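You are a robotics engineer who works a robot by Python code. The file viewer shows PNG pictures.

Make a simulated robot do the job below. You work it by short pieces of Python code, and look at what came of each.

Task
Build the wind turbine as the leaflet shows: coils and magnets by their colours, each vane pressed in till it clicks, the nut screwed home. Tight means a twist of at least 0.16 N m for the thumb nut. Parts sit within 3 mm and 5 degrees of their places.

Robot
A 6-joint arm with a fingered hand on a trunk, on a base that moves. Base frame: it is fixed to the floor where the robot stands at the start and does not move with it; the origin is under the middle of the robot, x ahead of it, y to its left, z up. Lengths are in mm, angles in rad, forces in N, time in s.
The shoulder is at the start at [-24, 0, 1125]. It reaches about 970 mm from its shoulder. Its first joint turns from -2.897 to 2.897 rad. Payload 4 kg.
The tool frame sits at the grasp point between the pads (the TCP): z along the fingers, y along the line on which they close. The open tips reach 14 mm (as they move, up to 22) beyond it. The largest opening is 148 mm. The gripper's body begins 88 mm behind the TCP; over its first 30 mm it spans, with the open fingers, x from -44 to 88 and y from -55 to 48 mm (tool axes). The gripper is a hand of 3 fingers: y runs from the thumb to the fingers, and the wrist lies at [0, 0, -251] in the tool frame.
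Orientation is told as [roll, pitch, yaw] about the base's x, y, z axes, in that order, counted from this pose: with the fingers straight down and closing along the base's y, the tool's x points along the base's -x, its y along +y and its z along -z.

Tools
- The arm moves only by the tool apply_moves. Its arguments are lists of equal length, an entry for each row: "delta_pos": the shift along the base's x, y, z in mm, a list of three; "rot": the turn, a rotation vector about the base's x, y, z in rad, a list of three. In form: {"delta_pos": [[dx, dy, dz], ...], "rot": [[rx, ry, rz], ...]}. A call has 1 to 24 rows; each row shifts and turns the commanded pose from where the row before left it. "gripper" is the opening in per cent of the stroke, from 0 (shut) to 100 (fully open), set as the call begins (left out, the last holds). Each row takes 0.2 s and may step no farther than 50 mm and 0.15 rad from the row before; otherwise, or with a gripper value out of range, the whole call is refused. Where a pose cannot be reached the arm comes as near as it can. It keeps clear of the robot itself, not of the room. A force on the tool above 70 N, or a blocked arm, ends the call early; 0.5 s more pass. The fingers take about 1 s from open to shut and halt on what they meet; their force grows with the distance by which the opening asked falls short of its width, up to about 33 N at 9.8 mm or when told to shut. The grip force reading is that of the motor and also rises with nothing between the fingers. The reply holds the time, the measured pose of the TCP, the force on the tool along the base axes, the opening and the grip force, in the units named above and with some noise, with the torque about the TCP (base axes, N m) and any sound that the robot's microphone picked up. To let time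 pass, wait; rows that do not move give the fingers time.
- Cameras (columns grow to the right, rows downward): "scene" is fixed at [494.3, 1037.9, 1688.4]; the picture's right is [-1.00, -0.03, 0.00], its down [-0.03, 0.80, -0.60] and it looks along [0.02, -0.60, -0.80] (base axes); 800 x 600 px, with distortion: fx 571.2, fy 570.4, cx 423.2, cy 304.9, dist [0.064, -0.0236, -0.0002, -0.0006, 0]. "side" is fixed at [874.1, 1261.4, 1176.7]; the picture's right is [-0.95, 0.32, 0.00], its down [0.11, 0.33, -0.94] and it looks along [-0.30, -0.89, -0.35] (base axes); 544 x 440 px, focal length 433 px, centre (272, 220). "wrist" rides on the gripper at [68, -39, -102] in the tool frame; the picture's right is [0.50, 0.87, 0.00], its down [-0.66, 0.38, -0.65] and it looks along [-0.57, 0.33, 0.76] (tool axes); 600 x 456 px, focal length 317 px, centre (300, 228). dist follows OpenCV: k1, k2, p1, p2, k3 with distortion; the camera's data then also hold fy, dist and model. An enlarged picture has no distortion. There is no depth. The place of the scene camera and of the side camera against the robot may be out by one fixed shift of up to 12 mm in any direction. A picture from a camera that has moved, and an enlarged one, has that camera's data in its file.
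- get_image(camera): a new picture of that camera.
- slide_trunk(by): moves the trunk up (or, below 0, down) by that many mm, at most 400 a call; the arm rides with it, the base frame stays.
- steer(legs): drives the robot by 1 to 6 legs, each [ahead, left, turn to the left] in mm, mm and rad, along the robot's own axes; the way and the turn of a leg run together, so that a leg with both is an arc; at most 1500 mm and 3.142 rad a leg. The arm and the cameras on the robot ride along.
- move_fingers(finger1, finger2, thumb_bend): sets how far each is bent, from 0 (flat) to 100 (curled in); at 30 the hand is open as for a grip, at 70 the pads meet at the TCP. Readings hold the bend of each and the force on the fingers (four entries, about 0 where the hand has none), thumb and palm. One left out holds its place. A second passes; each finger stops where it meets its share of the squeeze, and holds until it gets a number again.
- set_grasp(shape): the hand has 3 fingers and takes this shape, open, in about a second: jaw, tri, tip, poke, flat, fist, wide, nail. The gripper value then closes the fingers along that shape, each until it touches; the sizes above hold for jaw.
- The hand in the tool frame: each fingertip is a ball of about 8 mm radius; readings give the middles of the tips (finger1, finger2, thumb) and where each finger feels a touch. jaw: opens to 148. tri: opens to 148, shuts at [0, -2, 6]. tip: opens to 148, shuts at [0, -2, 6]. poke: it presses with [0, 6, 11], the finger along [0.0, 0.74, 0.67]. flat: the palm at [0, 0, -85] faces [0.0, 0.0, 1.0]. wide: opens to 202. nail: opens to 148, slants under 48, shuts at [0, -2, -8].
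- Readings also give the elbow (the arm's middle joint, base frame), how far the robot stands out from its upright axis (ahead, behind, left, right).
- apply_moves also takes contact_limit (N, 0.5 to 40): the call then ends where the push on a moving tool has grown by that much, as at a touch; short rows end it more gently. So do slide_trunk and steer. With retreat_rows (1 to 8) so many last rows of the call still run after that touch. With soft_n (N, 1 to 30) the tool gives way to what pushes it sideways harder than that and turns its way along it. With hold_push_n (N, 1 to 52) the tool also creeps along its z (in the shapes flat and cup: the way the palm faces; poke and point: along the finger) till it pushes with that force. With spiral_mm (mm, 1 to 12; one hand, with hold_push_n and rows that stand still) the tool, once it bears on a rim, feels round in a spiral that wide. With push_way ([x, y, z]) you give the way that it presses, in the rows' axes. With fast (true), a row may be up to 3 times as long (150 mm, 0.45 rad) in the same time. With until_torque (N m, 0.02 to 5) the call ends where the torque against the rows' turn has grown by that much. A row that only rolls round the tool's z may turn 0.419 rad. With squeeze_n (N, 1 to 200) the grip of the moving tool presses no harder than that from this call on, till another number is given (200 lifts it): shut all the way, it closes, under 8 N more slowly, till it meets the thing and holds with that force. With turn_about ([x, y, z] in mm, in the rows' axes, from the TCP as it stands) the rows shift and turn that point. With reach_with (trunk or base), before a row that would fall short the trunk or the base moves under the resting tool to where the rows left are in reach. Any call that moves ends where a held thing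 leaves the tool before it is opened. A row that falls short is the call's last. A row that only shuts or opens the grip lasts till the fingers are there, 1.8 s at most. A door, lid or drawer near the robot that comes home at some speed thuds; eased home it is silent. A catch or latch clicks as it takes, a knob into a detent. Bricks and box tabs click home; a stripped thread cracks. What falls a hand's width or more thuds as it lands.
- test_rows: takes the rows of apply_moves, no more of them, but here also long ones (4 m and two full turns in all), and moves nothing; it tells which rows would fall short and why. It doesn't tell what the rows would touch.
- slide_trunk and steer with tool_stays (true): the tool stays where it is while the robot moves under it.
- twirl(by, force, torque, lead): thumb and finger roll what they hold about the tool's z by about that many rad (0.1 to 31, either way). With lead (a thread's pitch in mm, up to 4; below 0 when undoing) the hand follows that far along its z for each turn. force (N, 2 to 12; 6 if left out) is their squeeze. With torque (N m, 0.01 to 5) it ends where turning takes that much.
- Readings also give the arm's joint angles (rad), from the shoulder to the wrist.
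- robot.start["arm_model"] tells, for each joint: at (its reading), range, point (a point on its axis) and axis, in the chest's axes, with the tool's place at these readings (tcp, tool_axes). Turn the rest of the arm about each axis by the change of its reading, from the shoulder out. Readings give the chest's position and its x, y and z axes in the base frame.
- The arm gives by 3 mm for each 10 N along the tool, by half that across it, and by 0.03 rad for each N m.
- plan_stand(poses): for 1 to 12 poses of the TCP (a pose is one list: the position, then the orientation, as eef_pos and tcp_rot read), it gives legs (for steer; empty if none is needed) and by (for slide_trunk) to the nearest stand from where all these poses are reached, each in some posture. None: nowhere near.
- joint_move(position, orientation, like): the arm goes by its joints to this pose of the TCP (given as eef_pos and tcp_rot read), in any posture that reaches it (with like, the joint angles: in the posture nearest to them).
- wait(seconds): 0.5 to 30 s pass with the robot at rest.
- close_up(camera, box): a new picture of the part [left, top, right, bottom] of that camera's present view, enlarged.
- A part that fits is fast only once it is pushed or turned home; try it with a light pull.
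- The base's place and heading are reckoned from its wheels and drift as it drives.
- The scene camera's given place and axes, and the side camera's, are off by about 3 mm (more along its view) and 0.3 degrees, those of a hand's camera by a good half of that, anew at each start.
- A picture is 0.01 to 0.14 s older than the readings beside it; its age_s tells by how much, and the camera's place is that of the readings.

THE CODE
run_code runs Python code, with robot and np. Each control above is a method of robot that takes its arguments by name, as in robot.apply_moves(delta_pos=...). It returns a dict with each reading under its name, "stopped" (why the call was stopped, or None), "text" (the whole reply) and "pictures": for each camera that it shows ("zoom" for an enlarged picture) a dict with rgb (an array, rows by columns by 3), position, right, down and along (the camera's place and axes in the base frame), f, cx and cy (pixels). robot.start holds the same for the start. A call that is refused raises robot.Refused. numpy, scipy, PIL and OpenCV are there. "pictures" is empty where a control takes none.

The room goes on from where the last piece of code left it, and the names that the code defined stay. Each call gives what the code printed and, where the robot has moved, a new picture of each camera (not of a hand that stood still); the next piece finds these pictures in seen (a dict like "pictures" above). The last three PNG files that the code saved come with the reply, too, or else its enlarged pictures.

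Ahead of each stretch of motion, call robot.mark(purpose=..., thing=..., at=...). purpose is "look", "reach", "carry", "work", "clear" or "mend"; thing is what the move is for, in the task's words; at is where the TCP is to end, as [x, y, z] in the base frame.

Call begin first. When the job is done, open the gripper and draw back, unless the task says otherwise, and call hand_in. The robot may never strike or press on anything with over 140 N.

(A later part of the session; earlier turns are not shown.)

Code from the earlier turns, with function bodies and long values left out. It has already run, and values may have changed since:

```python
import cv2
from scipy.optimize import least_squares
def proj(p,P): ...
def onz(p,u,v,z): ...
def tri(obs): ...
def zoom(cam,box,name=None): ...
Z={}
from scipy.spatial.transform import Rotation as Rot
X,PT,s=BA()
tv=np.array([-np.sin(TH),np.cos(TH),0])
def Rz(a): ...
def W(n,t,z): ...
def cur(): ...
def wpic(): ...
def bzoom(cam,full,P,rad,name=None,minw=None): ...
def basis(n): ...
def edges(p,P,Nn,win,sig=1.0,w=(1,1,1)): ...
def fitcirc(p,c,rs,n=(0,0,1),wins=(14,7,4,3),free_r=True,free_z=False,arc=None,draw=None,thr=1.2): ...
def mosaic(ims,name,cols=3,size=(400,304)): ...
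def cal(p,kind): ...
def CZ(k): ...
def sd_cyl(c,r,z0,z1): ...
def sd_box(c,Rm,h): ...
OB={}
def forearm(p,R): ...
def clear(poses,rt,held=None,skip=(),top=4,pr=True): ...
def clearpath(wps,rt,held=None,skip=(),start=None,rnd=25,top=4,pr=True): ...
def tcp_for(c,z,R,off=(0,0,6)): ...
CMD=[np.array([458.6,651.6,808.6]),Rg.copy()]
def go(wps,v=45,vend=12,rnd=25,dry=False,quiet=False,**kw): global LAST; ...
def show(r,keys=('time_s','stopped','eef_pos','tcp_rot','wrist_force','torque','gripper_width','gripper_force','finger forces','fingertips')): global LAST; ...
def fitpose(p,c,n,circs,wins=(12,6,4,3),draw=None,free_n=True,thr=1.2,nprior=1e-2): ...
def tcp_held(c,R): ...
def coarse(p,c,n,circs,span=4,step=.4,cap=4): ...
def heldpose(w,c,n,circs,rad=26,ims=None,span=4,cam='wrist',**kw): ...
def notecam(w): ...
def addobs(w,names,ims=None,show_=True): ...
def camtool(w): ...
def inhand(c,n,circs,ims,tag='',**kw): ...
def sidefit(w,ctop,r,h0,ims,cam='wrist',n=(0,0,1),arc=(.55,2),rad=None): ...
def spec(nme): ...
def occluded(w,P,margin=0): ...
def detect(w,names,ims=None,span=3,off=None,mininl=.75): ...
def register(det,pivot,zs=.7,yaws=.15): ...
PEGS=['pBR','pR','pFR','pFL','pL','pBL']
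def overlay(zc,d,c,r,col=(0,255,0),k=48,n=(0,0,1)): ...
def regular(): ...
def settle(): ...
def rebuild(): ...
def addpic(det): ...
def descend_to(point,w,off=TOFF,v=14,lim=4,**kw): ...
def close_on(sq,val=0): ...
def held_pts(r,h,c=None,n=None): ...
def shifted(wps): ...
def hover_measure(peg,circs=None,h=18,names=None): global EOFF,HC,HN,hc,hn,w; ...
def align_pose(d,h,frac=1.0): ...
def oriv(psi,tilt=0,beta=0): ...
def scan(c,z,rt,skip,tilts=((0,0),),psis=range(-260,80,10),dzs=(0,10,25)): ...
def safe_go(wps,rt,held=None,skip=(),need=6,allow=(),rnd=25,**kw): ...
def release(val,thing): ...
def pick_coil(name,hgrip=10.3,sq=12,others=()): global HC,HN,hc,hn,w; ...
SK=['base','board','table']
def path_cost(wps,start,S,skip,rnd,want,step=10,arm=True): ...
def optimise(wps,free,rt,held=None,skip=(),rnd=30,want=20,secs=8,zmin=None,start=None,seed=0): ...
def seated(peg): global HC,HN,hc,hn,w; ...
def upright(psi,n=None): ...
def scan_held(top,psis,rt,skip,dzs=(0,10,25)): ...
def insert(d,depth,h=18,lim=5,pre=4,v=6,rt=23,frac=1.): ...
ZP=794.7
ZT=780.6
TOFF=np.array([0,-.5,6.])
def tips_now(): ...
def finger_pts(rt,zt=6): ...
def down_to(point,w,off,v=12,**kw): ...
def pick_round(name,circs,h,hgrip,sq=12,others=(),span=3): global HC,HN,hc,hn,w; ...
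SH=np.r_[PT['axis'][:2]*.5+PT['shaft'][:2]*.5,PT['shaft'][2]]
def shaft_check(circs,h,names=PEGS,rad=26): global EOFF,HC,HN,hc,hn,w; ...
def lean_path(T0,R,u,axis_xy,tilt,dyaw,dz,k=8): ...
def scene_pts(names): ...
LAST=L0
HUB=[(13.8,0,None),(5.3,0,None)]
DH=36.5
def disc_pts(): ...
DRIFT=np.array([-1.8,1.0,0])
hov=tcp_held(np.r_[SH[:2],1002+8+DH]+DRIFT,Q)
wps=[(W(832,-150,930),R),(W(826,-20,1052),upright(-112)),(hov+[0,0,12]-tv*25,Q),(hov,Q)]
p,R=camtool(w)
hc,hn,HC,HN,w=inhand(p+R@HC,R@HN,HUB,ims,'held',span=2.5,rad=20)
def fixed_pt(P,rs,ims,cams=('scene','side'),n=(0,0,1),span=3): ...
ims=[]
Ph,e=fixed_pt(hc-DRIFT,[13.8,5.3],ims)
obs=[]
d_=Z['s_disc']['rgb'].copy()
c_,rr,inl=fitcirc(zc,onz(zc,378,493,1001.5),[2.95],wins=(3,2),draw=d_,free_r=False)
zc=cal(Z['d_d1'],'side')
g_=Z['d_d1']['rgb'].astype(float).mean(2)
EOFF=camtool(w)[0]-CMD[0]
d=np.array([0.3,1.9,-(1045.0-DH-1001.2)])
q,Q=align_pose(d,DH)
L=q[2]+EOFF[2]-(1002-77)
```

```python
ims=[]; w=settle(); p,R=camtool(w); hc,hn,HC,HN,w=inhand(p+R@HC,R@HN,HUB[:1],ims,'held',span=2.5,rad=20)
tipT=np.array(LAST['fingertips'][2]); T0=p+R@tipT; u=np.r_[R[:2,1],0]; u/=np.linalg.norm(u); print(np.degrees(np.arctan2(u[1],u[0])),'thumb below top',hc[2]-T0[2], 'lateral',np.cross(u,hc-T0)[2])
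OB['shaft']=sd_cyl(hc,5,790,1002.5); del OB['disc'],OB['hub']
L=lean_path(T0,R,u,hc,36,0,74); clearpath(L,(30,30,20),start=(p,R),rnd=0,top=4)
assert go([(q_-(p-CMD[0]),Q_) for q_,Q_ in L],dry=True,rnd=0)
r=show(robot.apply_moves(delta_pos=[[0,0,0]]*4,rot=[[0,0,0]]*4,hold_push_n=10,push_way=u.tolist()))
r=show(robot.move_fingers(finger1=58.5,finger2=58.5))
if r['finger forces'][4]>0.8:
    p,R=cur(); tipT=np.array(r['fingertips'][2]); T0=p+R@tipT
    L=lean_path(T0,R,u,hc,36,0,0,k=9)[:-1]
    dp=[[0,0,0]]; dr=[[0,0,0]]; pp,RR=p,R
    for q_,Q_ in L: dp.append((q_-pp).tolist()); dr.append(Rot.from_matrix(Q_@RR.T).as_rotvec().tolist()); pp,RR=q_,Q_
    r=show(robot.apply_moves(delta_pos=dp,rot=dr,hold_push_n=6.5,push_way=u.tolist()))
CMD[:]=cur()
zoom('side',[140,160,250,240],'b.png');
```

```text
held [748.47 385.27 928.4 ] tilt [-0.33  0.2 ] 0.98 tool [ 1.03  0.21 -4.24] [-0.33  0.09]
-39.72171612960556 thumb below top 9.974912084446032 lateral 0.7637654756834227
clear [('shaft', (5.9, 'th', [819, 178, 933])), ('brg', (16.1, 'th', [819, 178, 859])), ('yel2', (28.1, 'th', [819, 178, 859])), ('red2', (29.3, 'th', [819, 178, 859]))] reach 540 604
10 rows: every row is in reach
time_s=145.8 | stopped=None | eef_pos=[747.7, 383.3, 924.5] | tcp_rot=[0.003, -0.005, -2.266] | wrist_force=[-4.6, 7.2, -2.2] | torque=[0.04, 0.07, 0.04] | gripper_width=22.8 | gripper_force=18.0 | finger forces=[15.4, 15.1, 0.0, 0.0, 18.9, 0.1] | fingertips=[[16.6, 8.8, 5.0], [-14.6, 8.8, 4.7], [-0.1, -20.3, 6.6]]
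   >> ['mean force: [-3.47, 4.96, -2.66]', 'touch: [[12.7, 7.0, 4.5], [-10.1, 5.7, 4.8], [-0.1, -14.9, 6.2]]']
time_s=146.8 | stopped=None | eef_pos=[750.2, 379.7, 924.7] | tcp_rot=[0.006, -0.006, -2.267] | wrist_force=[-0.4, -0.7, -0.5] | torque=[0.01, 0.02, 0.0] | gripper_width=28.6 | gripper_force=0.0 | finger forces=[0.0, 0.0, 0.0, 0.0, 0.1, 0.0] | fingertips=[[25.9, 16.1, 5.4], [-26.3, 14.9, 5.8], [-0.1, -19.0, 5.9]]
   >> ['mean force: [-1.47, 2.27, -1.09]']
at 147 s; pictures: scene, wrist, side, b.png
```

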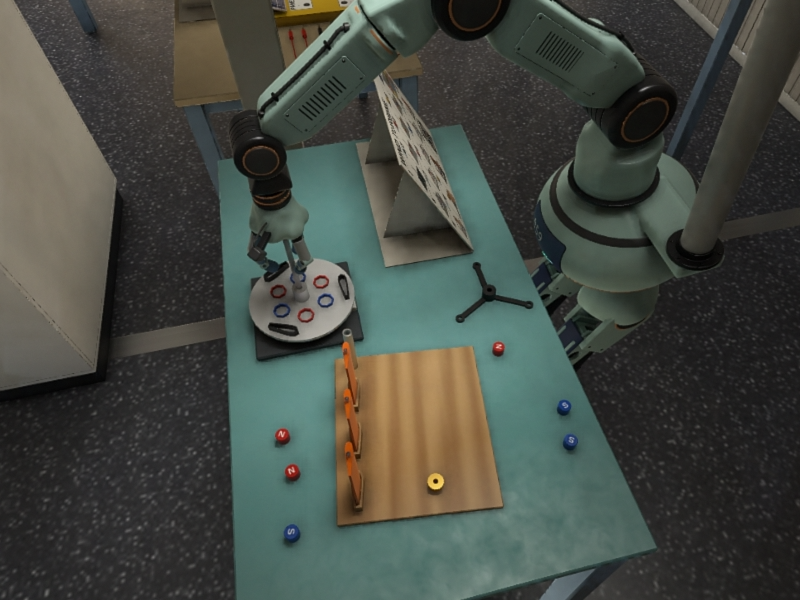

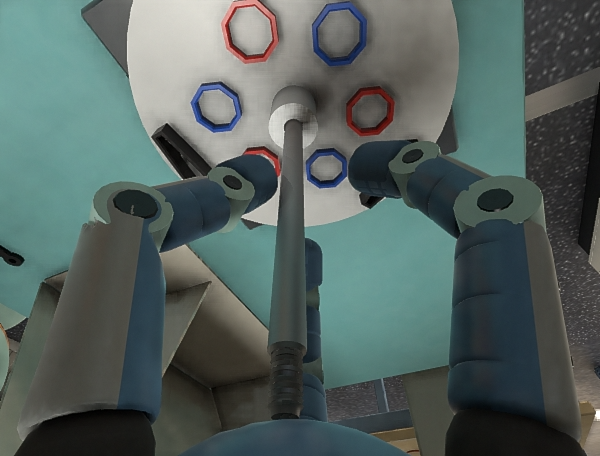

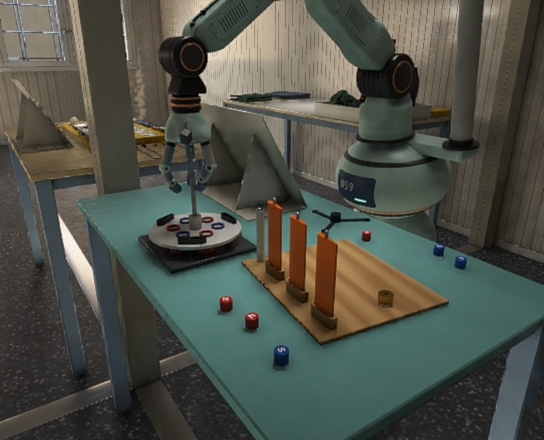

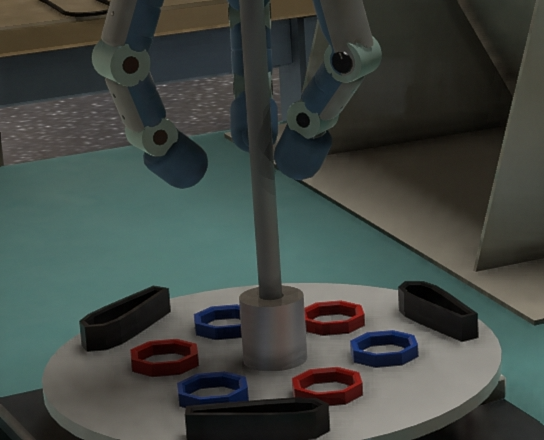

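```python
w=settle(); notecam(w); ims=[]
hc,hn,inl=heldpose(w,np.r_[hc[:2],817.8+DH],[0,0,1],HUB[:1],ims=ims,rad=20); print(hc,hn*57.3,inl)
HUBW=hc.copy()
Z['w_r1']=zoom('wrist',[210,0,310,76],'a.png'); Z['w_r2']=zoom('wrist',[320,70,420,146],'b.png')
Z['s_d2']=zoom('scene',[235,250,368,350],'c.png')
scene_pts(['tr','ty'])
```

```text
[747.87 383.97 857.28] [-0.08  0.06 57.3 ] 0.93
{'tr': [-0.84, -2.08, 0.0, 0.47], 'ty': [3.42, 1.41, 0.0, 0.57]}
at 147 s; pictures: a.png, b.png, c.png
```

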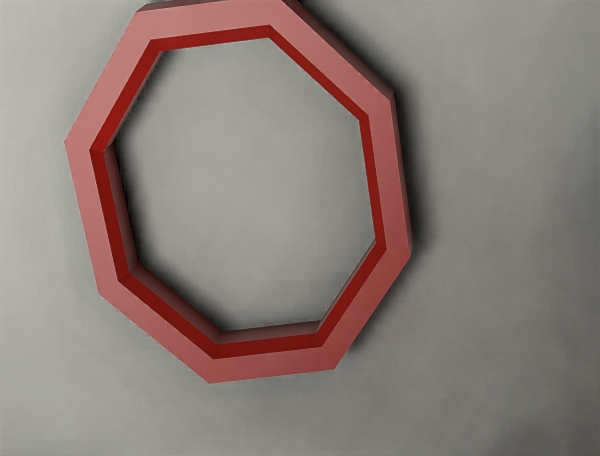

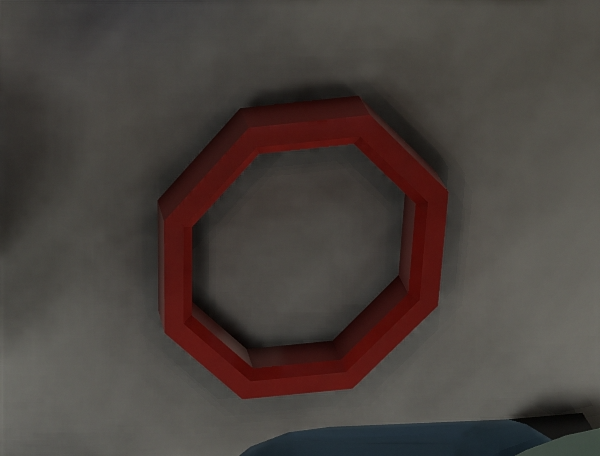

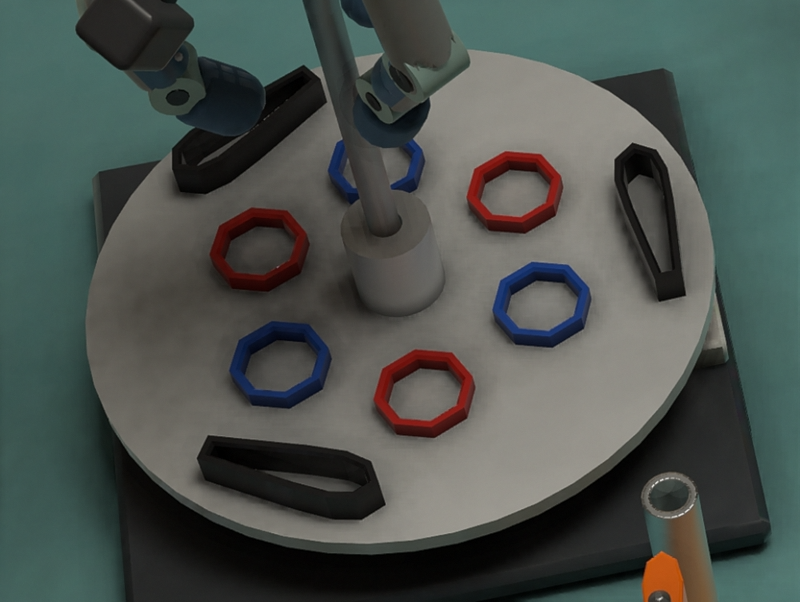

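```python
ims=[]; Ph,e=fixed_pt(np.r_[SH[:2],855],[13.8],ims); print('hub top by fixed cameras',Ph,e)
zc=CZ('w_r1')
for zz in (829,831,833):
    o_=np.array([onz(zc,*uv,zz) for uv in [(65,143),(100,294),(209,383),(334,369),(411,253),(389,99),(137,13)]])
    m_=np.array([onz(zc,*uv,zz) for uv in [(90,151),(118,280),(214,359),(322,346),(386,248),(370,115),(270,25),(150,40)]])
    i_=np.array([onz(zc,*uv,zz-1.2) for uv in [(104,151),(131,270),(219,345),(318,334),(377,240),(359,120),(270,38),(161,51)]])
    c1=m_.mean(0); m2=np.array([onz(CZ('w_r2'),*uv,zz) for uv in [(183,226),(182,320),(250,381),(342,372),(421,295),(427,203),(360,141),(255,151)]]); c2=m2.mean(0)
    print(zz,c1,c2,np.linalg.norm(c1-c2)/np.sqrt(3),'R',np.linalg.norm(o_-c1,axis=1).mean().round(2),np.linalg.norm(m_-c1,axis=1).mean().round(2),np.linalg.norm(i_-i_.mean(0),axis=1).mean().round(2),
      'ang',np.degrees(np.arctan2(*(c1-HUBW)[1::-1])).round(1),np.degrees(np.arctan2(*(c2-HUBW)[1::-1])).round(1),np.linalg.norm((c1-HUBW)[:2]).round(1),np.linalg.norm((c2-HUBW)[:2]).round(1),'vert',np.degrees(np.arctan2(*(m_-c1)[:,1::-1].T)).round(0)%45)
Z['d_d2']=zoom('side',[140,195,250,275],'b.png'); mosaic(ims,'a.png',2,(480,360))
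```

```text
scene [748.67 382.75 855.  ] 0.81
   side [748.71 382.53 855.  ] 0.9
hub top by fixed cameras [748.72 382.72 855.04] [0.07, 0.07]
829 [732.16 428.43 829.  ] [795.1  372.49 829.  ] 48.61794000956269 R 15.75 13.57 12.51 ang 109.5 -13.7 47.2 48.6 vert [19. 18. 19. 19. 19. 18. 18. 19.]
831 [732.48 428.72 831.  ] [794.78 373.34 831.  ] 48.128400579062905 R 15.59 13.43 12.38 ang 109.0 -12.8 47.3 48.1 vert [19. 18. 19. 19. 19. 18. 18. 19.]
833 [732.8  429.01 833.  ] [794.47 374.2  833.  ] 47.63886114856306 R 15.43 13.29 12.26 ang 108.5 -11.8 47.5 47.6 vert [19. 18. 19. 19. 19. 18. 18. 19.]
at 147 s; pictures: b.png, a.png
```

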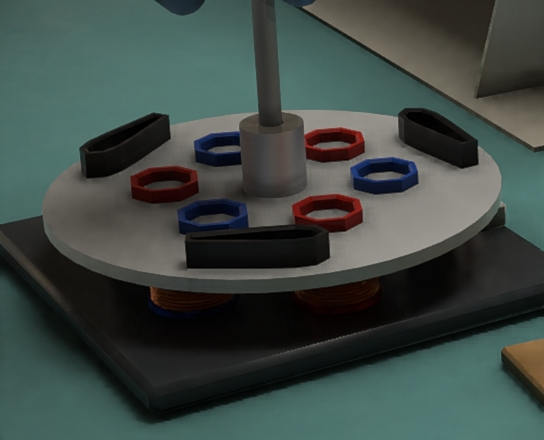

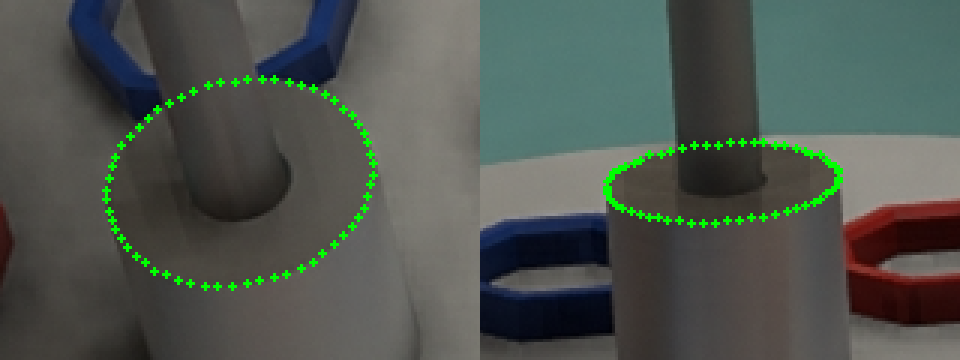

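```python
DZ=825.2; RH=6.0; DANG=108.6   # disc top, ring height, azimuth of a red ring
AX=np.r_[PT['axis'][:2]*.6+PT['shaft'][:2]*.4,0]
def ring_c(k,ang=None,ax=None):
    a=np.radians((DANG if ang is None else ang)+60*k); return (AX if ax is None else ax)*[1,1,0]+[48*np.cos(a),48*np.sin(a),DZ+RH]
def ring_edges(cam,c,ang,filled=False):
    out=[]; s=np.linspace(.12,.88,9)[:,None]
    for j in range(8):
        a0=np.radians(ang+45*j); a1=a0+np.pi/4; am=a0+np.pi/8; nrm=np.array([np.cos(am),np.sin(am),0])
        for R_,inner in ((15.55,False),(12.35,True)):
            if inner and filled: continue
            A=c+R_*np.array([np.cos(a0),np.sin(a0),0]); B=c+R_*np.array([np.cos(a1),np.sin(a1),0]); f=(cam-(A+B)/2)@nrm
            if filled and f<0: continue
            dz=(-RH if f>0 else 0) if not inner else (-RH if f<0 else -1.1)
            out.append(A*(1-s)+B*s+[0,0,dz])
    return out
def fit_edges(zc,segs_fn,v0,wins=(14,7,4,3),draw=None,prior=None,thr=1.0):
    v=np.array(v0,float)
    for win in wins:
        E=[edges(zc,S_,None,win) for S_ in segs_fn(v)]; v1=v.copy()
        def f(x): return np.r_[np.concatenate([((proj(zc,S_)-e)*nn).sum(1)*(g>thr) for S_,(e,nn,g) in zip(segs_fn(x),E)]),(x-v0)*(1e-2 if prior is None else np.array(prior))]
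        s=least_squares(f,v,loss='cauchy',f_scale=max(win/5,.6)); v=s.x
    res=f(v)[:-len(v)]; inl=float(np.mean((np.abs(res)<1.3)&(res!=0)))
    if draw is not None:
        for S_ in segs_fn(v):
            for u_,v_ in proj(zc,S_): cv2.circle(draw,(int(u_),int(v_)),1,(0,255,0),-1)
    return v,inl
FILLED=set()
def detect_rings(w,ims,ks=range(6),off=np.zeros(3),skip=()):
    out={}
    for k in ks:
        c=ring_c(k)+off
        if k in skip or occluded(w,c,2): continue
        z=bzoom('wrist',w,c,26); zc=cal(z,'wrist'); d_=np.clip(z['rgb']*1.3,0,255).astype(np.uint8); segs=ring_edges(zc['position'],c,DANG+60*k,k in FILLED)
        v,inl=fit_edges(zc,lambda x:[S_+[x[0],x[1],0] for S_ in segs],[0,0],wins=(20,10,5,3),draw=d_); ims.append(d_)
        ok=inl>.55; print('   ring',k,'d',v+off[:2],round(inl,2),'' if ok else 'REJECTED')
        if ok: out[k]=(z,*proj(zc,c+[v[0],v[1],0])[0])
    return out
def register_disc(det,hub=None,off0=np.zeros(3),zs=1.0):
    def f(v):
        r=[(proj(cal(z,'wrist'),ring_c(k,DANG+v[3])+v[:3])[0]-[u_,v_])/z['f']*np.linalg.norm(ring_c(k)-z['position'])/.15 for k,(z,u_,v_) in det.items()]
        if hub is not None: z,u_,v_=hub; r.append((proj(cal(z,'wrist'),AX+[0,0,855]+v[:3])[0]-[u_,v_])/z['f']*150/.2)
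        return np.r_[np.concatenate(r),(v[2]-off0[2])/zs,(v[:2]-off0[:2])/2.5,v[3]/5]
    s=least_squares(f,np.r_[off0,0]); print('   disc',s.x,'res',np.round(np.abs(s.fun[:-4]).max()*.15,2)); return s.x
ims=[]; dr=detect_rings(w,ims,off=np.array([-1,1.5,0])); v=register_disc(dr,off0=np.array([-1,1.5,0]),zs=3); mosaic(ims,'a.png',3)
# sockets, from the scene picture
zc=CZ('s_d2')
for zz in (837,839,841):
    S_=np.array([onz(zc,*uv,zz) for uv in [(208,436),(198,458),(339,501),(366,503),(383,484),(370,459),(343,448)]])-AX
    a=np.radians(DANG+v[3]-30); print(zz,np.c_[S_@[np.cos(a),np.sin(a),0],S_@[-np.sin(a),np.cos(a),0]].round(1).tolist())
```

```text
ring 0 d [-1.55  1.19] 0.88 
   ring 1 d [-1.32  1.14] 0.43 REJECTED
   ring 3 d [-1.71  0.77] 0.92 
   ring 4 d [-1.22  0.82] 0.33 REJECTED
   ring 5 d [-1.72  1.02] 0.28 REJECTED
   disc [-1.57  1.25  0.71 -0.17] res 0.0
837 [[78.5, -30.2], [86.8, -30.0], [91.6, 17.6], [90.3, 25.8], [82.6, 28.3], [74.9, 21.1], [73.0, 11.6]]
839 [[79.7, -29.2], [88.0, -29.0], [92.7, 18.5], [91.5, 26.7], [83.8, 29.1], [76.1, 22.0], [74.2, 12.5]]
841 [[80.9, -28.3], [89.2, -28.0], [93.9, 19.4], [92.7, 27.5], [85.0, 30.0], [77.3, 22.8], [75.4, 13.4]]
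at 147 s; pictures: a.png
```

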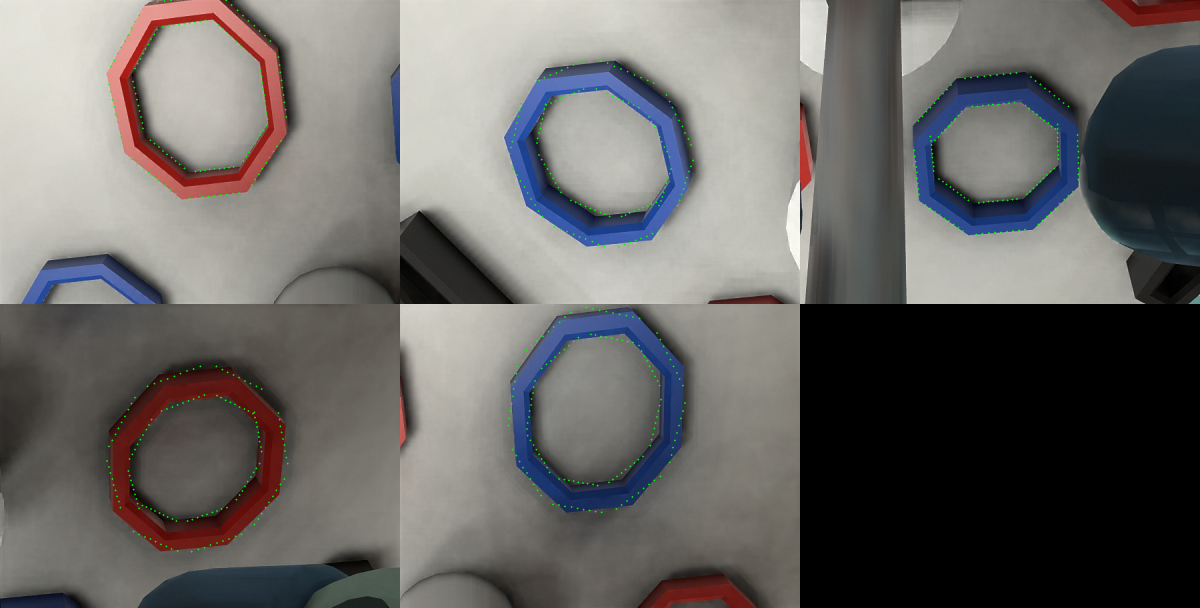

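```python
def detect_rings(w,ims,ks=range(6),off=np.zeros(3),skip=()):
    out={}
    for k in ks:
        c=ring_c(k)+off
        if k in skip or occluded(w,c,2): continue
        z=bzoom('wrist',w,c,26); zc=cal(z,'wrist'); d_=np.clip(z['rgb']*1.3,0,255).astype(np.uint8); segs=ring_edges(zc['position'],c,DANG,k in FILLED)
        v,inl=fit_edges(zc,lambda x:[S_+[x[0],x[1],0] for S_ in segs],[0,0],wins=(20,10,5,3),draw=d_); ims.append(d_)
        ok=inl>.55; print('   ring',k,'d',v+off[:2],round(inl,2),'' if ok else 'REJECTED')
        if ok: out[k]=(z,*proj(zc,c+[v[0],v[1],0])[0])
    return out
ims=[]; dr=detect_rings(w,ims,off=np.array([-1.5,1.2,0])); v=register_disc(dr,off0=np.array([-1.5,1.2,0]),zs=3); mosaic(ims,'a.png',3)
DANG+=v[3]; DOFF=v[:3].copy()
MPLACED={}
def rebuild_disc():
    for k in list(OB):
        if k in PEGS+['red1','red2','yel1','yel2','blu1','blu2','brg','block']: del OB[k]
    OB['shaft']=sd_cyl(AX,5,790,1002.5); OB['disc']=sd_cyl(AX,100,ZP,DZ); OB['hub']=sd_cyl(AX,14,DZ,855)
    for k in range(6): OB['ring%d'%k]=sd_cyl(ring_c(k),15,DZ,DZ+RH)
    for j in range(3):
        a=DANG-30+120*j; OB['sock%d'%j]=sd_box(AX+Rz(a)@[82.3,-.8,DZ+6.5],Rz(a),[9.3,29.5,6.5])
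    for m,k in MPLACED.items(): OB[m]=sd_cyl(ring_c(k),11,DZ,DZ+20)
rebuild_disc()
def scan_ring(k,tilts=(5,7),rt=23,h=15.5,psis=None):
    beta=DANG+60*k+180; out=[]
    for tilt in tilts:
        for psi in (psis or range(-240,75,5)):
            Q=oriv(psi,tilt,beta); b=clear([(tcp_for(ring_c(k),DZ+h,Q)+[0,0,dz],Q) for dz in (0,12,30)],rt,skip=['ring%d'%k,'disc','base','table'],top=1,pr=False)[0]; out.append((b[1][0],psi,tilt,b[0],b[1][1]))
    return sorted(out,reverse=True)
for k in (2,0,4): print(k,round(DANG+60*k)%360,scan_ring(k)[:7])
```

```text
ring 0 d [-1.56  1.19] 0.89 
   ring 1 d [-1.74  1.19] 0.97 
   ring 3 d [-1.71  0.76] 0.94 
   ring 4 d [-1.51  0.82] 1.0 
   ring 5 d [-1.43  1.05] 0.96 
   disc [-1.58  1.25  0.67 -0.17] res 0.04
2 228 [(6.3, -35, 7, 'ring1', 'f1'), (5.8, -30, 7, 'shaft', 'body'), (4.9, -135, 7, 'shaft', 'cam'), (4.8, -25, 7, 'shaft', 'body'), (4.6, -40, 7, 'sock1', 'th'), (3.8, -130, 7, 'hub', 'f1'), (3.6, -35, 5, 'shaft', 'body')]
0 108 [(6.3, -155, 7, 'ring5', 'f1'), (5.8, -150, 7, 'shaft', 'body'), (4.8, -145, 7, 'shaft', 'body'), (4.6, -160, 7, 'sock0', 'th'), (3.6, -155, 5, 'shaft', 'body'), (3.5, -160, 5, 'shaft', 'body'), (3.0, -165, 5, 'sock0', 'th')]
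4 348 [(4.9, -15, 7, 'shaft', 'cam'), (3.8, -10, 7, 'hub', 'f1'), (3.2, -10, 5, 'hub', 'f1'), (3.1, -15, 5, 'shaft', 'cam'), (2.6, -165, 7, 'sock2', 'f1'), (2.2, -160, 7, 'shaft', 'body'), (2.0, -165, 5, 'shaft', 'body')]
at 147 s; pictures: a.png
```

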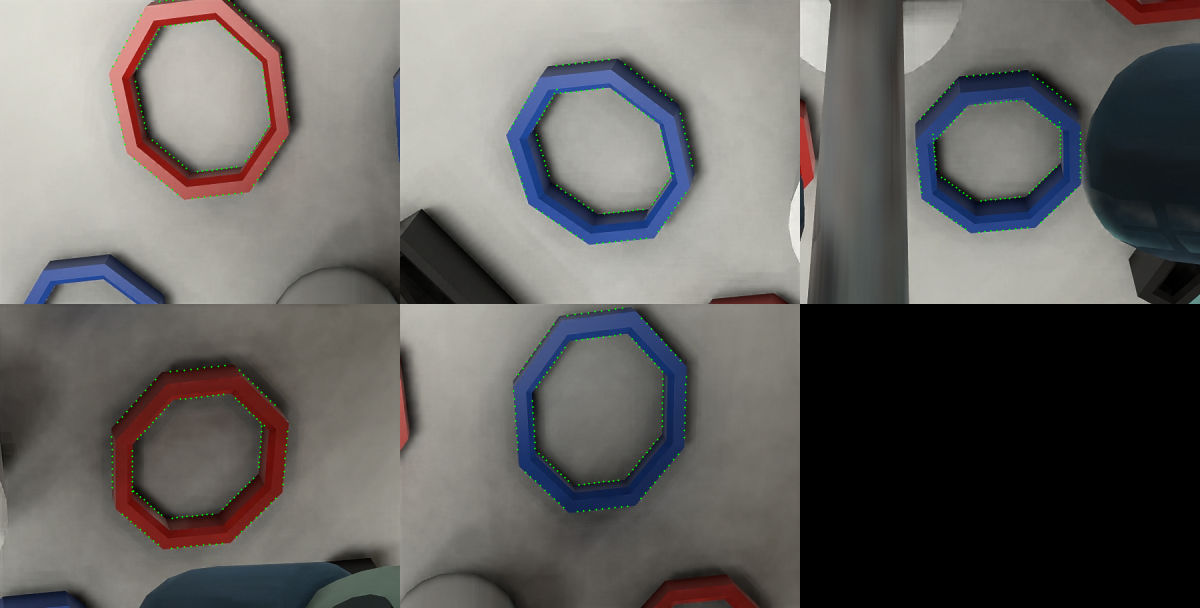

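```python
p,R=camtool(wpic()); ims=[]
for cam in ('scene','side'):
    f_=robot.get_image(camera=cam)['pictures'][cam]; z=bzoom(cam,f_,p-DOFF+R@[0,0,-125],95); zc=cal(z,cam); d_=np.clip(z['rgb']*1.6,0,255).astype(np.uint8)
    overlay(zc,d_,p-DOFF+R@[0,0,-90],48,k=72)
    for x_,y_ in ((44,48),(-44,48),(44,-48),(-44,-48)):
        u_,v_=proj(zc,p-DOFF+R@[x_,y_,-90])[0]; cv2.circle(d_,(int(u_),int(v_)),3,(255,0,0),-1)
    overlay(zc,d_,p-DOFF+R@[0,0,-160],36,k=48,col=(255,255,0)); overlay(zc,d_,p-DOFF+R@[0,0,-200],46,k=48,col=(0,255,255))
    ims.append(d_)
mosaic(ims,'a.png',2,(800,600))
```

```text
at 147 s; pictures: a.png
```

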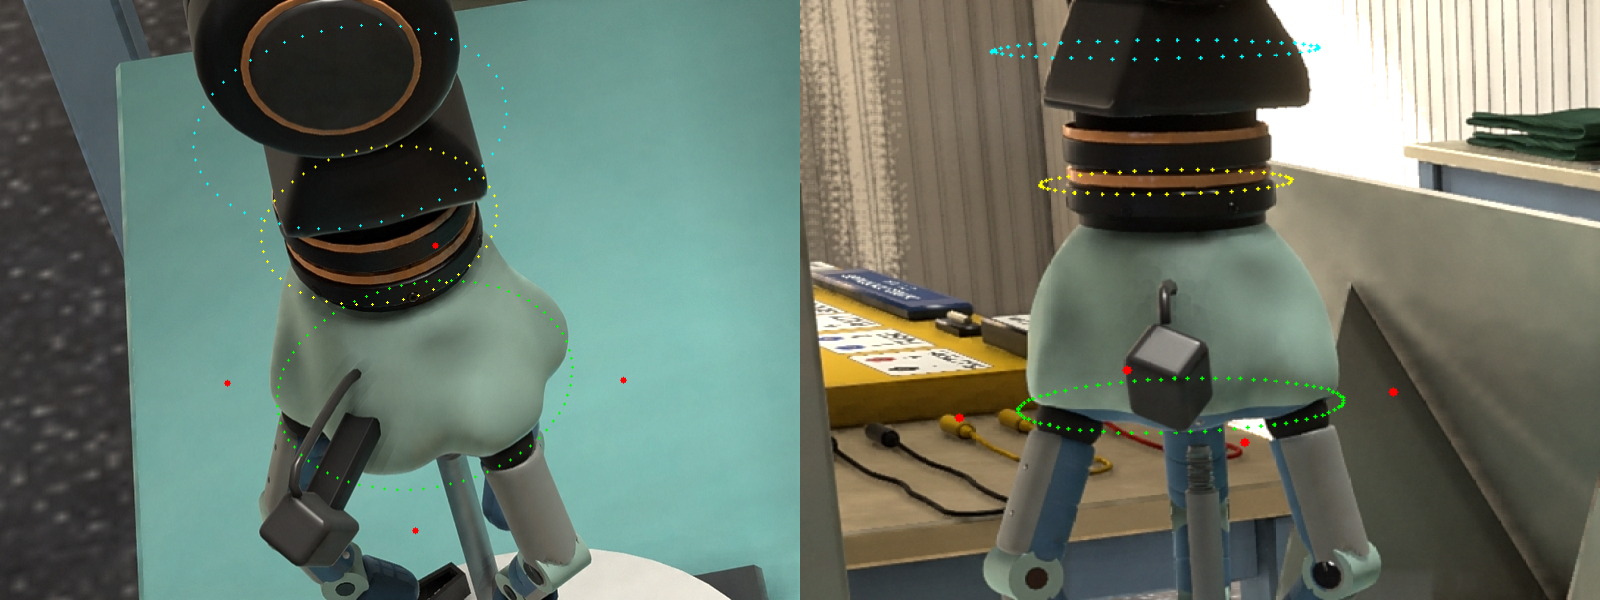

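```python
def hand(rt,held=None):
    S=[];nm=[]
    for az,r,name in zip((30,150,270),np.broadcast_to(rt,3),('f1','f2','th')):
        for a,z,rr in finger_pts(r): S.append([a*np.cos(np.radians(az)),a*np.sin(np.radians(az)),z,rr]); nm.append(name)
    for z in (-89,-101,-113,-132):
        for a in np.linspace(0,2*np.pi,36 if z==-89 else 24,endpoint=False): S.append([45*np.cos(a),45*np.sin(a),z,4]); nm.append('palm')
    for r_,k in ((0,1),(12,6),(24,12),(35,18)):
        for a in np.linspace(0,2*np.pi,k,endpoint=False): S.append([r_*np.cos(a),r_*np.sin(a),-93,8]); nm.append('palm')
    for z in (-145,-160,-175): S.append([0,0,z,33]); nm.append('flange')
    for z in (-195,-220): S.append([0,0,z,44]); nm.append('housing')
    S.append([0,0,-251,62]); nm.append('wrist')
    S.append([74,-43,-109,19]); nm.append('cam')
    for s in np.linspace(0,1,4): S.append([*(np.array([66,-38,-114])*(1-s)+np.array([36,-21,-122])*s),12]); nm.append('cam')
    if held is not None:
        for h in held: S.append(list(h)); nm.append('held')
    return np.array(S),np.array(nm)
for k in (2,0,4): print(k,round(DANG+60*k)%360,scan_ring(k,tilts=(7,))[:7])
p,R=camtool(wpic()); Q=oriv(-35); pre=tcp_for(PT['mN1']+DOFF,ZT+12.5+30,Q)
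ex=-np.r_[R[:2,1],0]
wps=[(p+ex*55+[0,0,12],R),(W(700,270,955),oriv(-105)),(W(520,345,880),oriv(-45)),(pre+[0,0,15],Q),(pre,Q)]
wps=optimise(wps,[1,2],26,None,SK,zmin=850,secs=4,rnd=25)
robot.mark(purpose='reach',thing='red magnet',at=(pre-[0,0,30]).tolist())
r=safe_go(wps,(30,30,22),skip=SK,allow=['shaft'],vend=6,rnd=25,gripper=23,squeeze_n=10)
w=settle(); notecam(w); z=bzoom('wrist',w,PT['mN1']+DOFF-[0,0,8],24,'a.png')
```

```text
2 228 [(6.2, -15, 7, 'shaft', 'palm'), (6.2, -25, 7, 'shaft', 'palm'), (6.2, -35, 7, 'shaft', 'palm'), (6.2, -135, 7, 'shaft', 'palm'), (6.0, -20, 7, 'shaft', 'palm'), (6.0, -30, 7, 'shaft', 'palm'), (6.0, -140, 7, 'shaft', 'palm')]
0 108 [(6.2, -15, 7, 'shaft', 'palm'), (6.2, -25, 7, 'shaft', 'palm'), (6.2, -35, 7, 'shaft', 'palm'), (6.2, -135, 7, 'shaft', 'palm'), (6.2, -145, 7, 'shaft', 'palm'), (6.2, -155, 7, 'shaft', 'palm'), (6.0, -20, 7, 'shaft', 'palm')]
4 348 [(6.2, -15, 7, 'shaft', 'palm'), (6.2, -135, 7, 'shaft', 'palm'), (6.2, -145, 7, 'shaft', 'palm'), (6.2, -155, 7, 'shaft', 'palm'), (6.0, -20, 7, 'shaft', 'palm'), (6.0, -140, 7, 'shaft', 'palm'), (6.0, -150, 7, 'shaft', 'palm')]
opt 81 594 -> 584 [[793, 212, 938, -130], [741, 237, 935, -104], [540, 311, 869, -59], [481, 353, 844, -35], [481, 353, 829, -35]]
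clear [('shaft', (5.4, 'th', [824, 167, 926])), ('mN1', (16.5, 'th', [481, 353, 829])), ('tube', (44.4, 'f1', [695, 254, 920])), ('hub', (56.8, 'th', [824, 167, 926])), ('v1', (64.4, 'f1', [676, 261, 914])), ('sock1', (76.8, 'f2', [709, 249, 924]))] reach 343 605
time_s=150.6 | stopped=None | eef_pos=[370.2, 468.9, 826.0] | tcp_rot=[0.0, -0.001, -0.609] | wrist_force=[0.7, 0.1, 0.0] | torque=[-0.03, 0.01, 0.02] | gripper_width=34.6 | gripper_force=0.1 | finger forces=[0.0, 0.0, 0.1, 0.0, 0.0, 0.0] | fingertips=[[22.3, 13.3, 6.2], [-22.2, 13.2, 5.8], [0.4, -24.6, 6.5]]
   err [ 0.06  0.71 -1.52] [-0.03 -0.05  0.11]
at 151 s; pictures: scene, wrist, side, a.png
```

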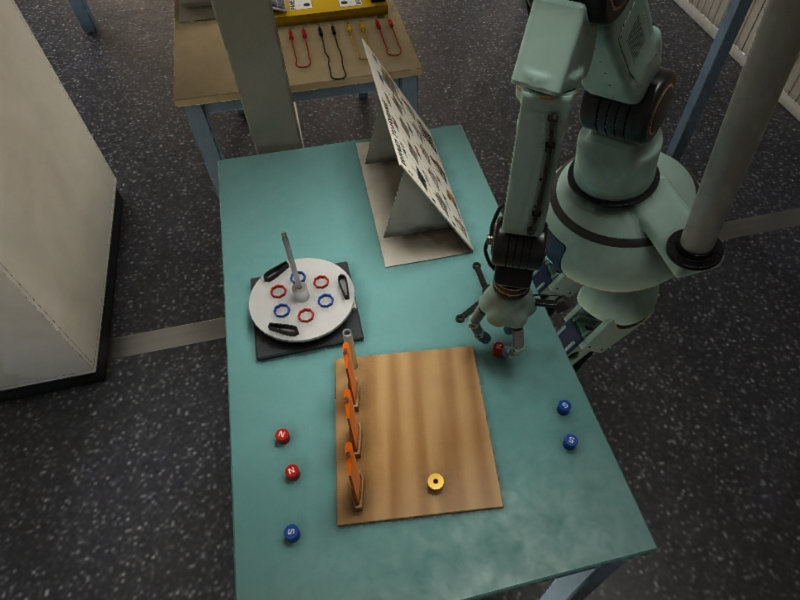

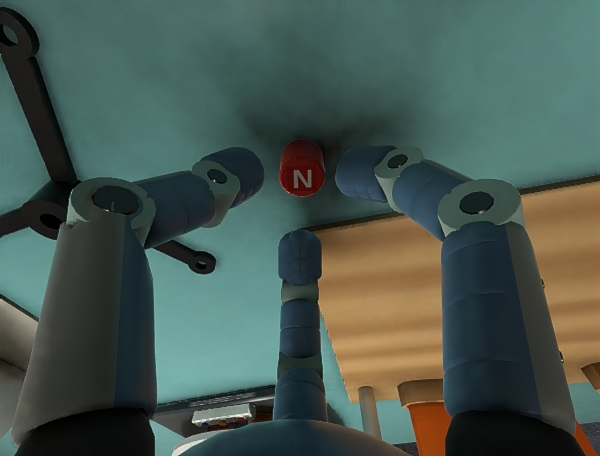

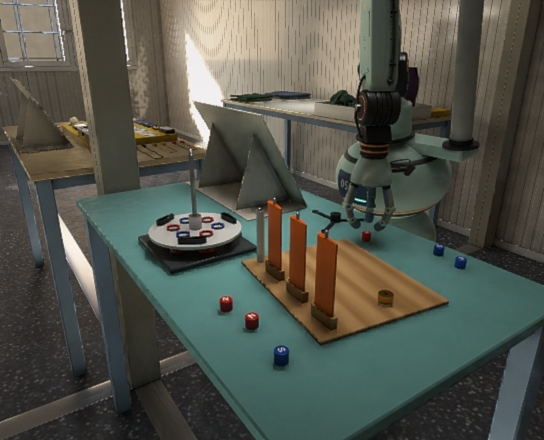

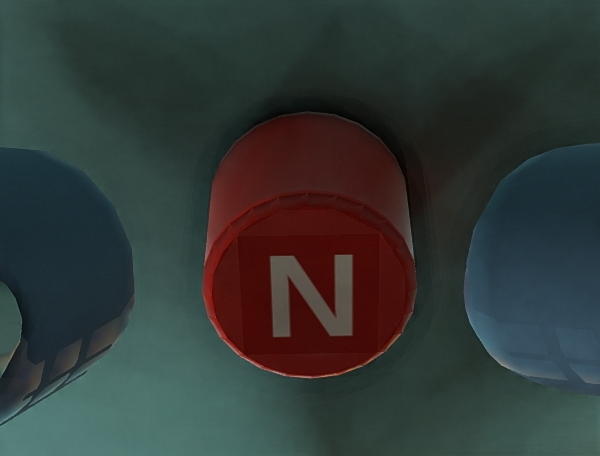

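```python
z=bzoom('wrist',w,PT['mN1']+DOFF-[0,0,8],24); zc=cal(z,'wrist')
for rr in (10.8,10.9,11.0):
    for hb in (18.5,19,19.5):
        MAG=[(rr,-1,None),(rr,-hb,(.15,2))]; c_=coarse(zc,PT['mN1']+DOFF,[0,0,1],MAG,3); d_=z['rgb'].copy(); c_,n_,inl=fitpose(zc,c_,[0,0,1],MAG,wins=(6,4,3,2.5),thr=.6,free_n=False,draw=d_); print(rr,hb,c_-PT['mN1'],inl)
```

```text
10.8 18.5 [-0.91  2.13  1.94] 0.8
10.8 19 [-0.36  2.11  1.16] 0.8
10.8 19.5 [-0.17  2.1   0.87] 0.55
10.9 18.5 [-0.32  2.09  0.95] 0.78
10.9 19 [0.16 2.07 0.29] 0.83
10.9 19.5 [-0.27  2.07  1.35] 0.73
11.0 18.5 [ 0.25  2.04 -0.03] 0.8
11.0 19 [0.19 2.05 0.55] 0.96
11.0 19.5 [0.58 2.01 0.02] 0.87
at 151 s; pictures: 725_zoom.png
```

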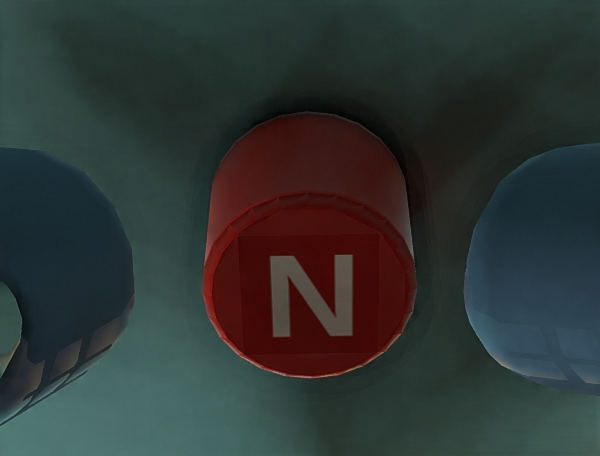

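```python
MAG=[(11,-1,None),(11,-19,(.15,2))]
def pick_mag(name,hgrip=12.2,sq=9,off=None):
    global hc,hn,HC,HN,w
    w=settle(); notecam(w); ims=[]; P=PT[name]+(DOFF*[1,1,0] if off is None else off)
    hc,hn,inl=heldpose(w,P,[0,0,1],MAG,ims=ims,free_n=False,span=4,rad=22); print(name,hc,hc-PT[name],inl)
    assert inl>.7 and np.linalg.norm(hc-P)<5
    r=descend_to(hc-[0,0,20-hgrip],w,off=TOFF); assert not r['stopped']
    r=close_on(sq)
    hc,hn,HC,HN,w=inhand(hc,[0,0,1],MAG,ims,'gripped',span=3,rad=22,nprior=.3); mosaic(ims,'a.png',3)
pick_mag('mN1')
```

```text
mN1 [372.58 468.34 800.9 ] [0.21 2.03 0.52] 0.98
time_s=151.6 | stopped=None | eef_pos=[370.2, 470.8, 797.7] | tcp_rot=[0.002, 0.002, -0.613] | wrist_force=[0.3, 0.2, 1.3] | torque=[-0.02, -0.04, -0.01] | gripper_width=34.6 | gripper_force=0.1 | finger forces=[0.0, 0.0, 0.0, 0.0, 0.0, 0.0] | fingertips=[[22.3, 13.3, 6.2], [-22.2, 13.2, 5.8], [0.4, -24.6, 6.5]]
   err [-2.28  1.6  -0.99] [ 0.16  0.03 -0.12]
time_s=152.9 | stopped=None | eef_pos=[370.3, 470.8, 798.0] | tcp_rot=[0.002, 0.002, -0.613] | wrist_force=[-0.1, -0.5, -0.2] | torque=[-0.02, 0.0, -0.02] | gripper_width=18.6 | gripper_force=8.8 | finger forces=[8.2, 8.1, 0.0, 0.0, 7.9, 0.1] | fingertips=[[15.0, 7.8, 4.3], [-14.0, 8.4, 6.3], [0.1, -15.7, 5.0]]
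   >> ['mean force: [0.09, -0.12, 0.2]', 'touch: [[9.8, 5.8, 4.6], [-8.7, 6.3, 6.9], [-0.2, -10.6, 4.8]]']
gripped [371.28 468.9  800.86] tilt [ 0.76 -0.52] 0.91 tool [-0.35  0.28 -3.97] [-0.83 -0.05]
at 153 s; pictures: scene, wrist, side, a.png
```

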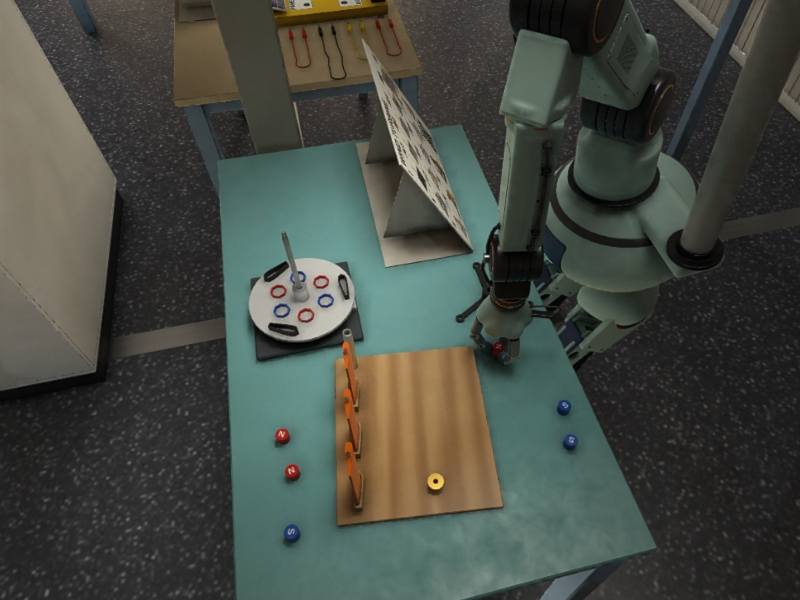

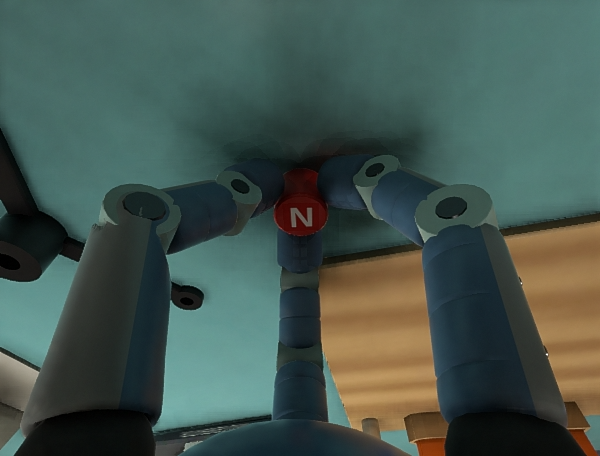

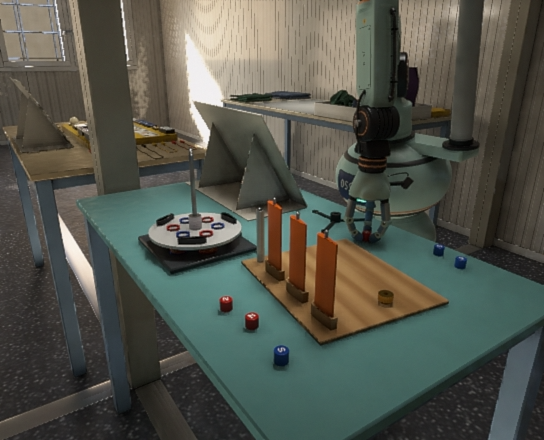

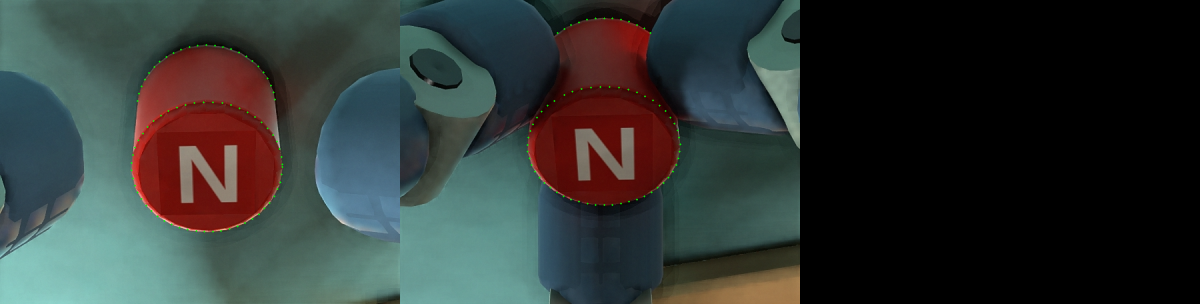

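```python
def mag_pose(k,psi,tilt,above):
    Q=oriv(psi,tilt,DANG+60*k+180); b=ring_c(k)+DOFF+[0,0,above]; return b-Q@(HC-20*HN),Q
def mag_hover(k):
    global hc,hn,HC,HN,w,EOFF,DANG,DOFF
    ims=[]; w=settle(); p,R=camtool(w); hc,hn,HC,HN,w=inhand(p+R@HC,R@HN,MAG,ims,'held',span=2.5,rad=22,nprior=.3); EOFF=camtool(w)[0]-CMD[0]
    dr=detect_rings(w,ims,off=DOFF); v=register_disc(dr,off0=DOFF); mosaic(ims,'a.png',3)
    DANG+=v[3]; DOFF=v[:3].copy(); rebuild_disc()
    d=ring_c(k)+DOFF-(hc-20*hn); print('to ring top',d,'rings seen',len(dr)); return d
def with_off(fn):
    "clearance checks take the model shifted by DOFF"
    return fn
p,R=camtool(wpic()); hov,Q=mag_pose(2,-28,6,8)
robot.mark(purpose='carry',thing='red magnet',at=(hov-[0,0,11]).tolist())
wps=[(p+[0,0,50],R),(W(640,260,880),R),(W(740,160,880),Q),(hov-Q[:,2]*14,Q),(hov,Q)]
wps=optimise(wps,[1,2],15.5,held_pts(11,20),SK+['mN1'],zmin=865,secs=4,rnd=25)
r=safe_go(wps,15.5,held=held_pts(11,20),skip=SK+['mN1'],need=3,v=38,vend=4,rnd=25)
if not r['stopped']: d=mag_hover(2)
```

```text
opt 60 424 -> 418 [[482, 354, 847, -35], [616, 248, 867, -29], [722, 174, 877, -31], [779, 144, 870, -28], [781, 144, 856, -28]]
clear [('shaft', (6.2, 'palm', [781, 144, 856])), ('ring2', (7.9, 'held', [781, 144, 856])), ('sock1', (12.7, 'th', [781, 144, 856])), ('disc', (13.9, 'held', [781, 144, 856])), ('hub', (15.3, 'f2', [781, 144, 856])), ('ring1', (17.4, 'f1', [781, 144, 856]))] reach 345 536
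time_s=156.1 | stopped=None | eef_pos=[716.5, 346.4, 858.4] | tcp_rot=[0.101, -0.022, -0.492] | wrist_force=[-0.4, 0.4, -0.8] | torque=[-0.02, 0.0, 0.0] | gripper_width=17.9 | gripper_force=8.7 | finger forces=[9.3, 9.2, 0.0, 0.0, 5.6, 0.0] | fingertips=[[14.3, 8.5, 6.4], [-14.0, 8.4, 6.3], [0.0, -15.2, 4.7]]
   >> ['touch: [[11.3, 5.6, 5.3], [-9.7, 6.1, 6.1], [-0.4, -9.5, 4.4]]']
   err [0.26 0.19 0.82] [ 0.03  0.15 -0.12]
held [716.77 347.87 859.73] tilt [-2.83 -3.49] 0.79 tool [ 0.01  2.18 -1.36] [-0.35  1.51]
   ring 1 d [-3.01  0.61] 0.65 
   ring 2 d [-3.27  1.09] 0.49 REJECTED
   ring 4 d [-4.3   0.67] 0.42 REJECTED
   disc [-2.83  1.27  0.56  0.73] res 0.0
to ring top [-2.65 -2.11 -8.03] rings seen 1
at 156 s; pictures: scene, wrist, side, a.png
```

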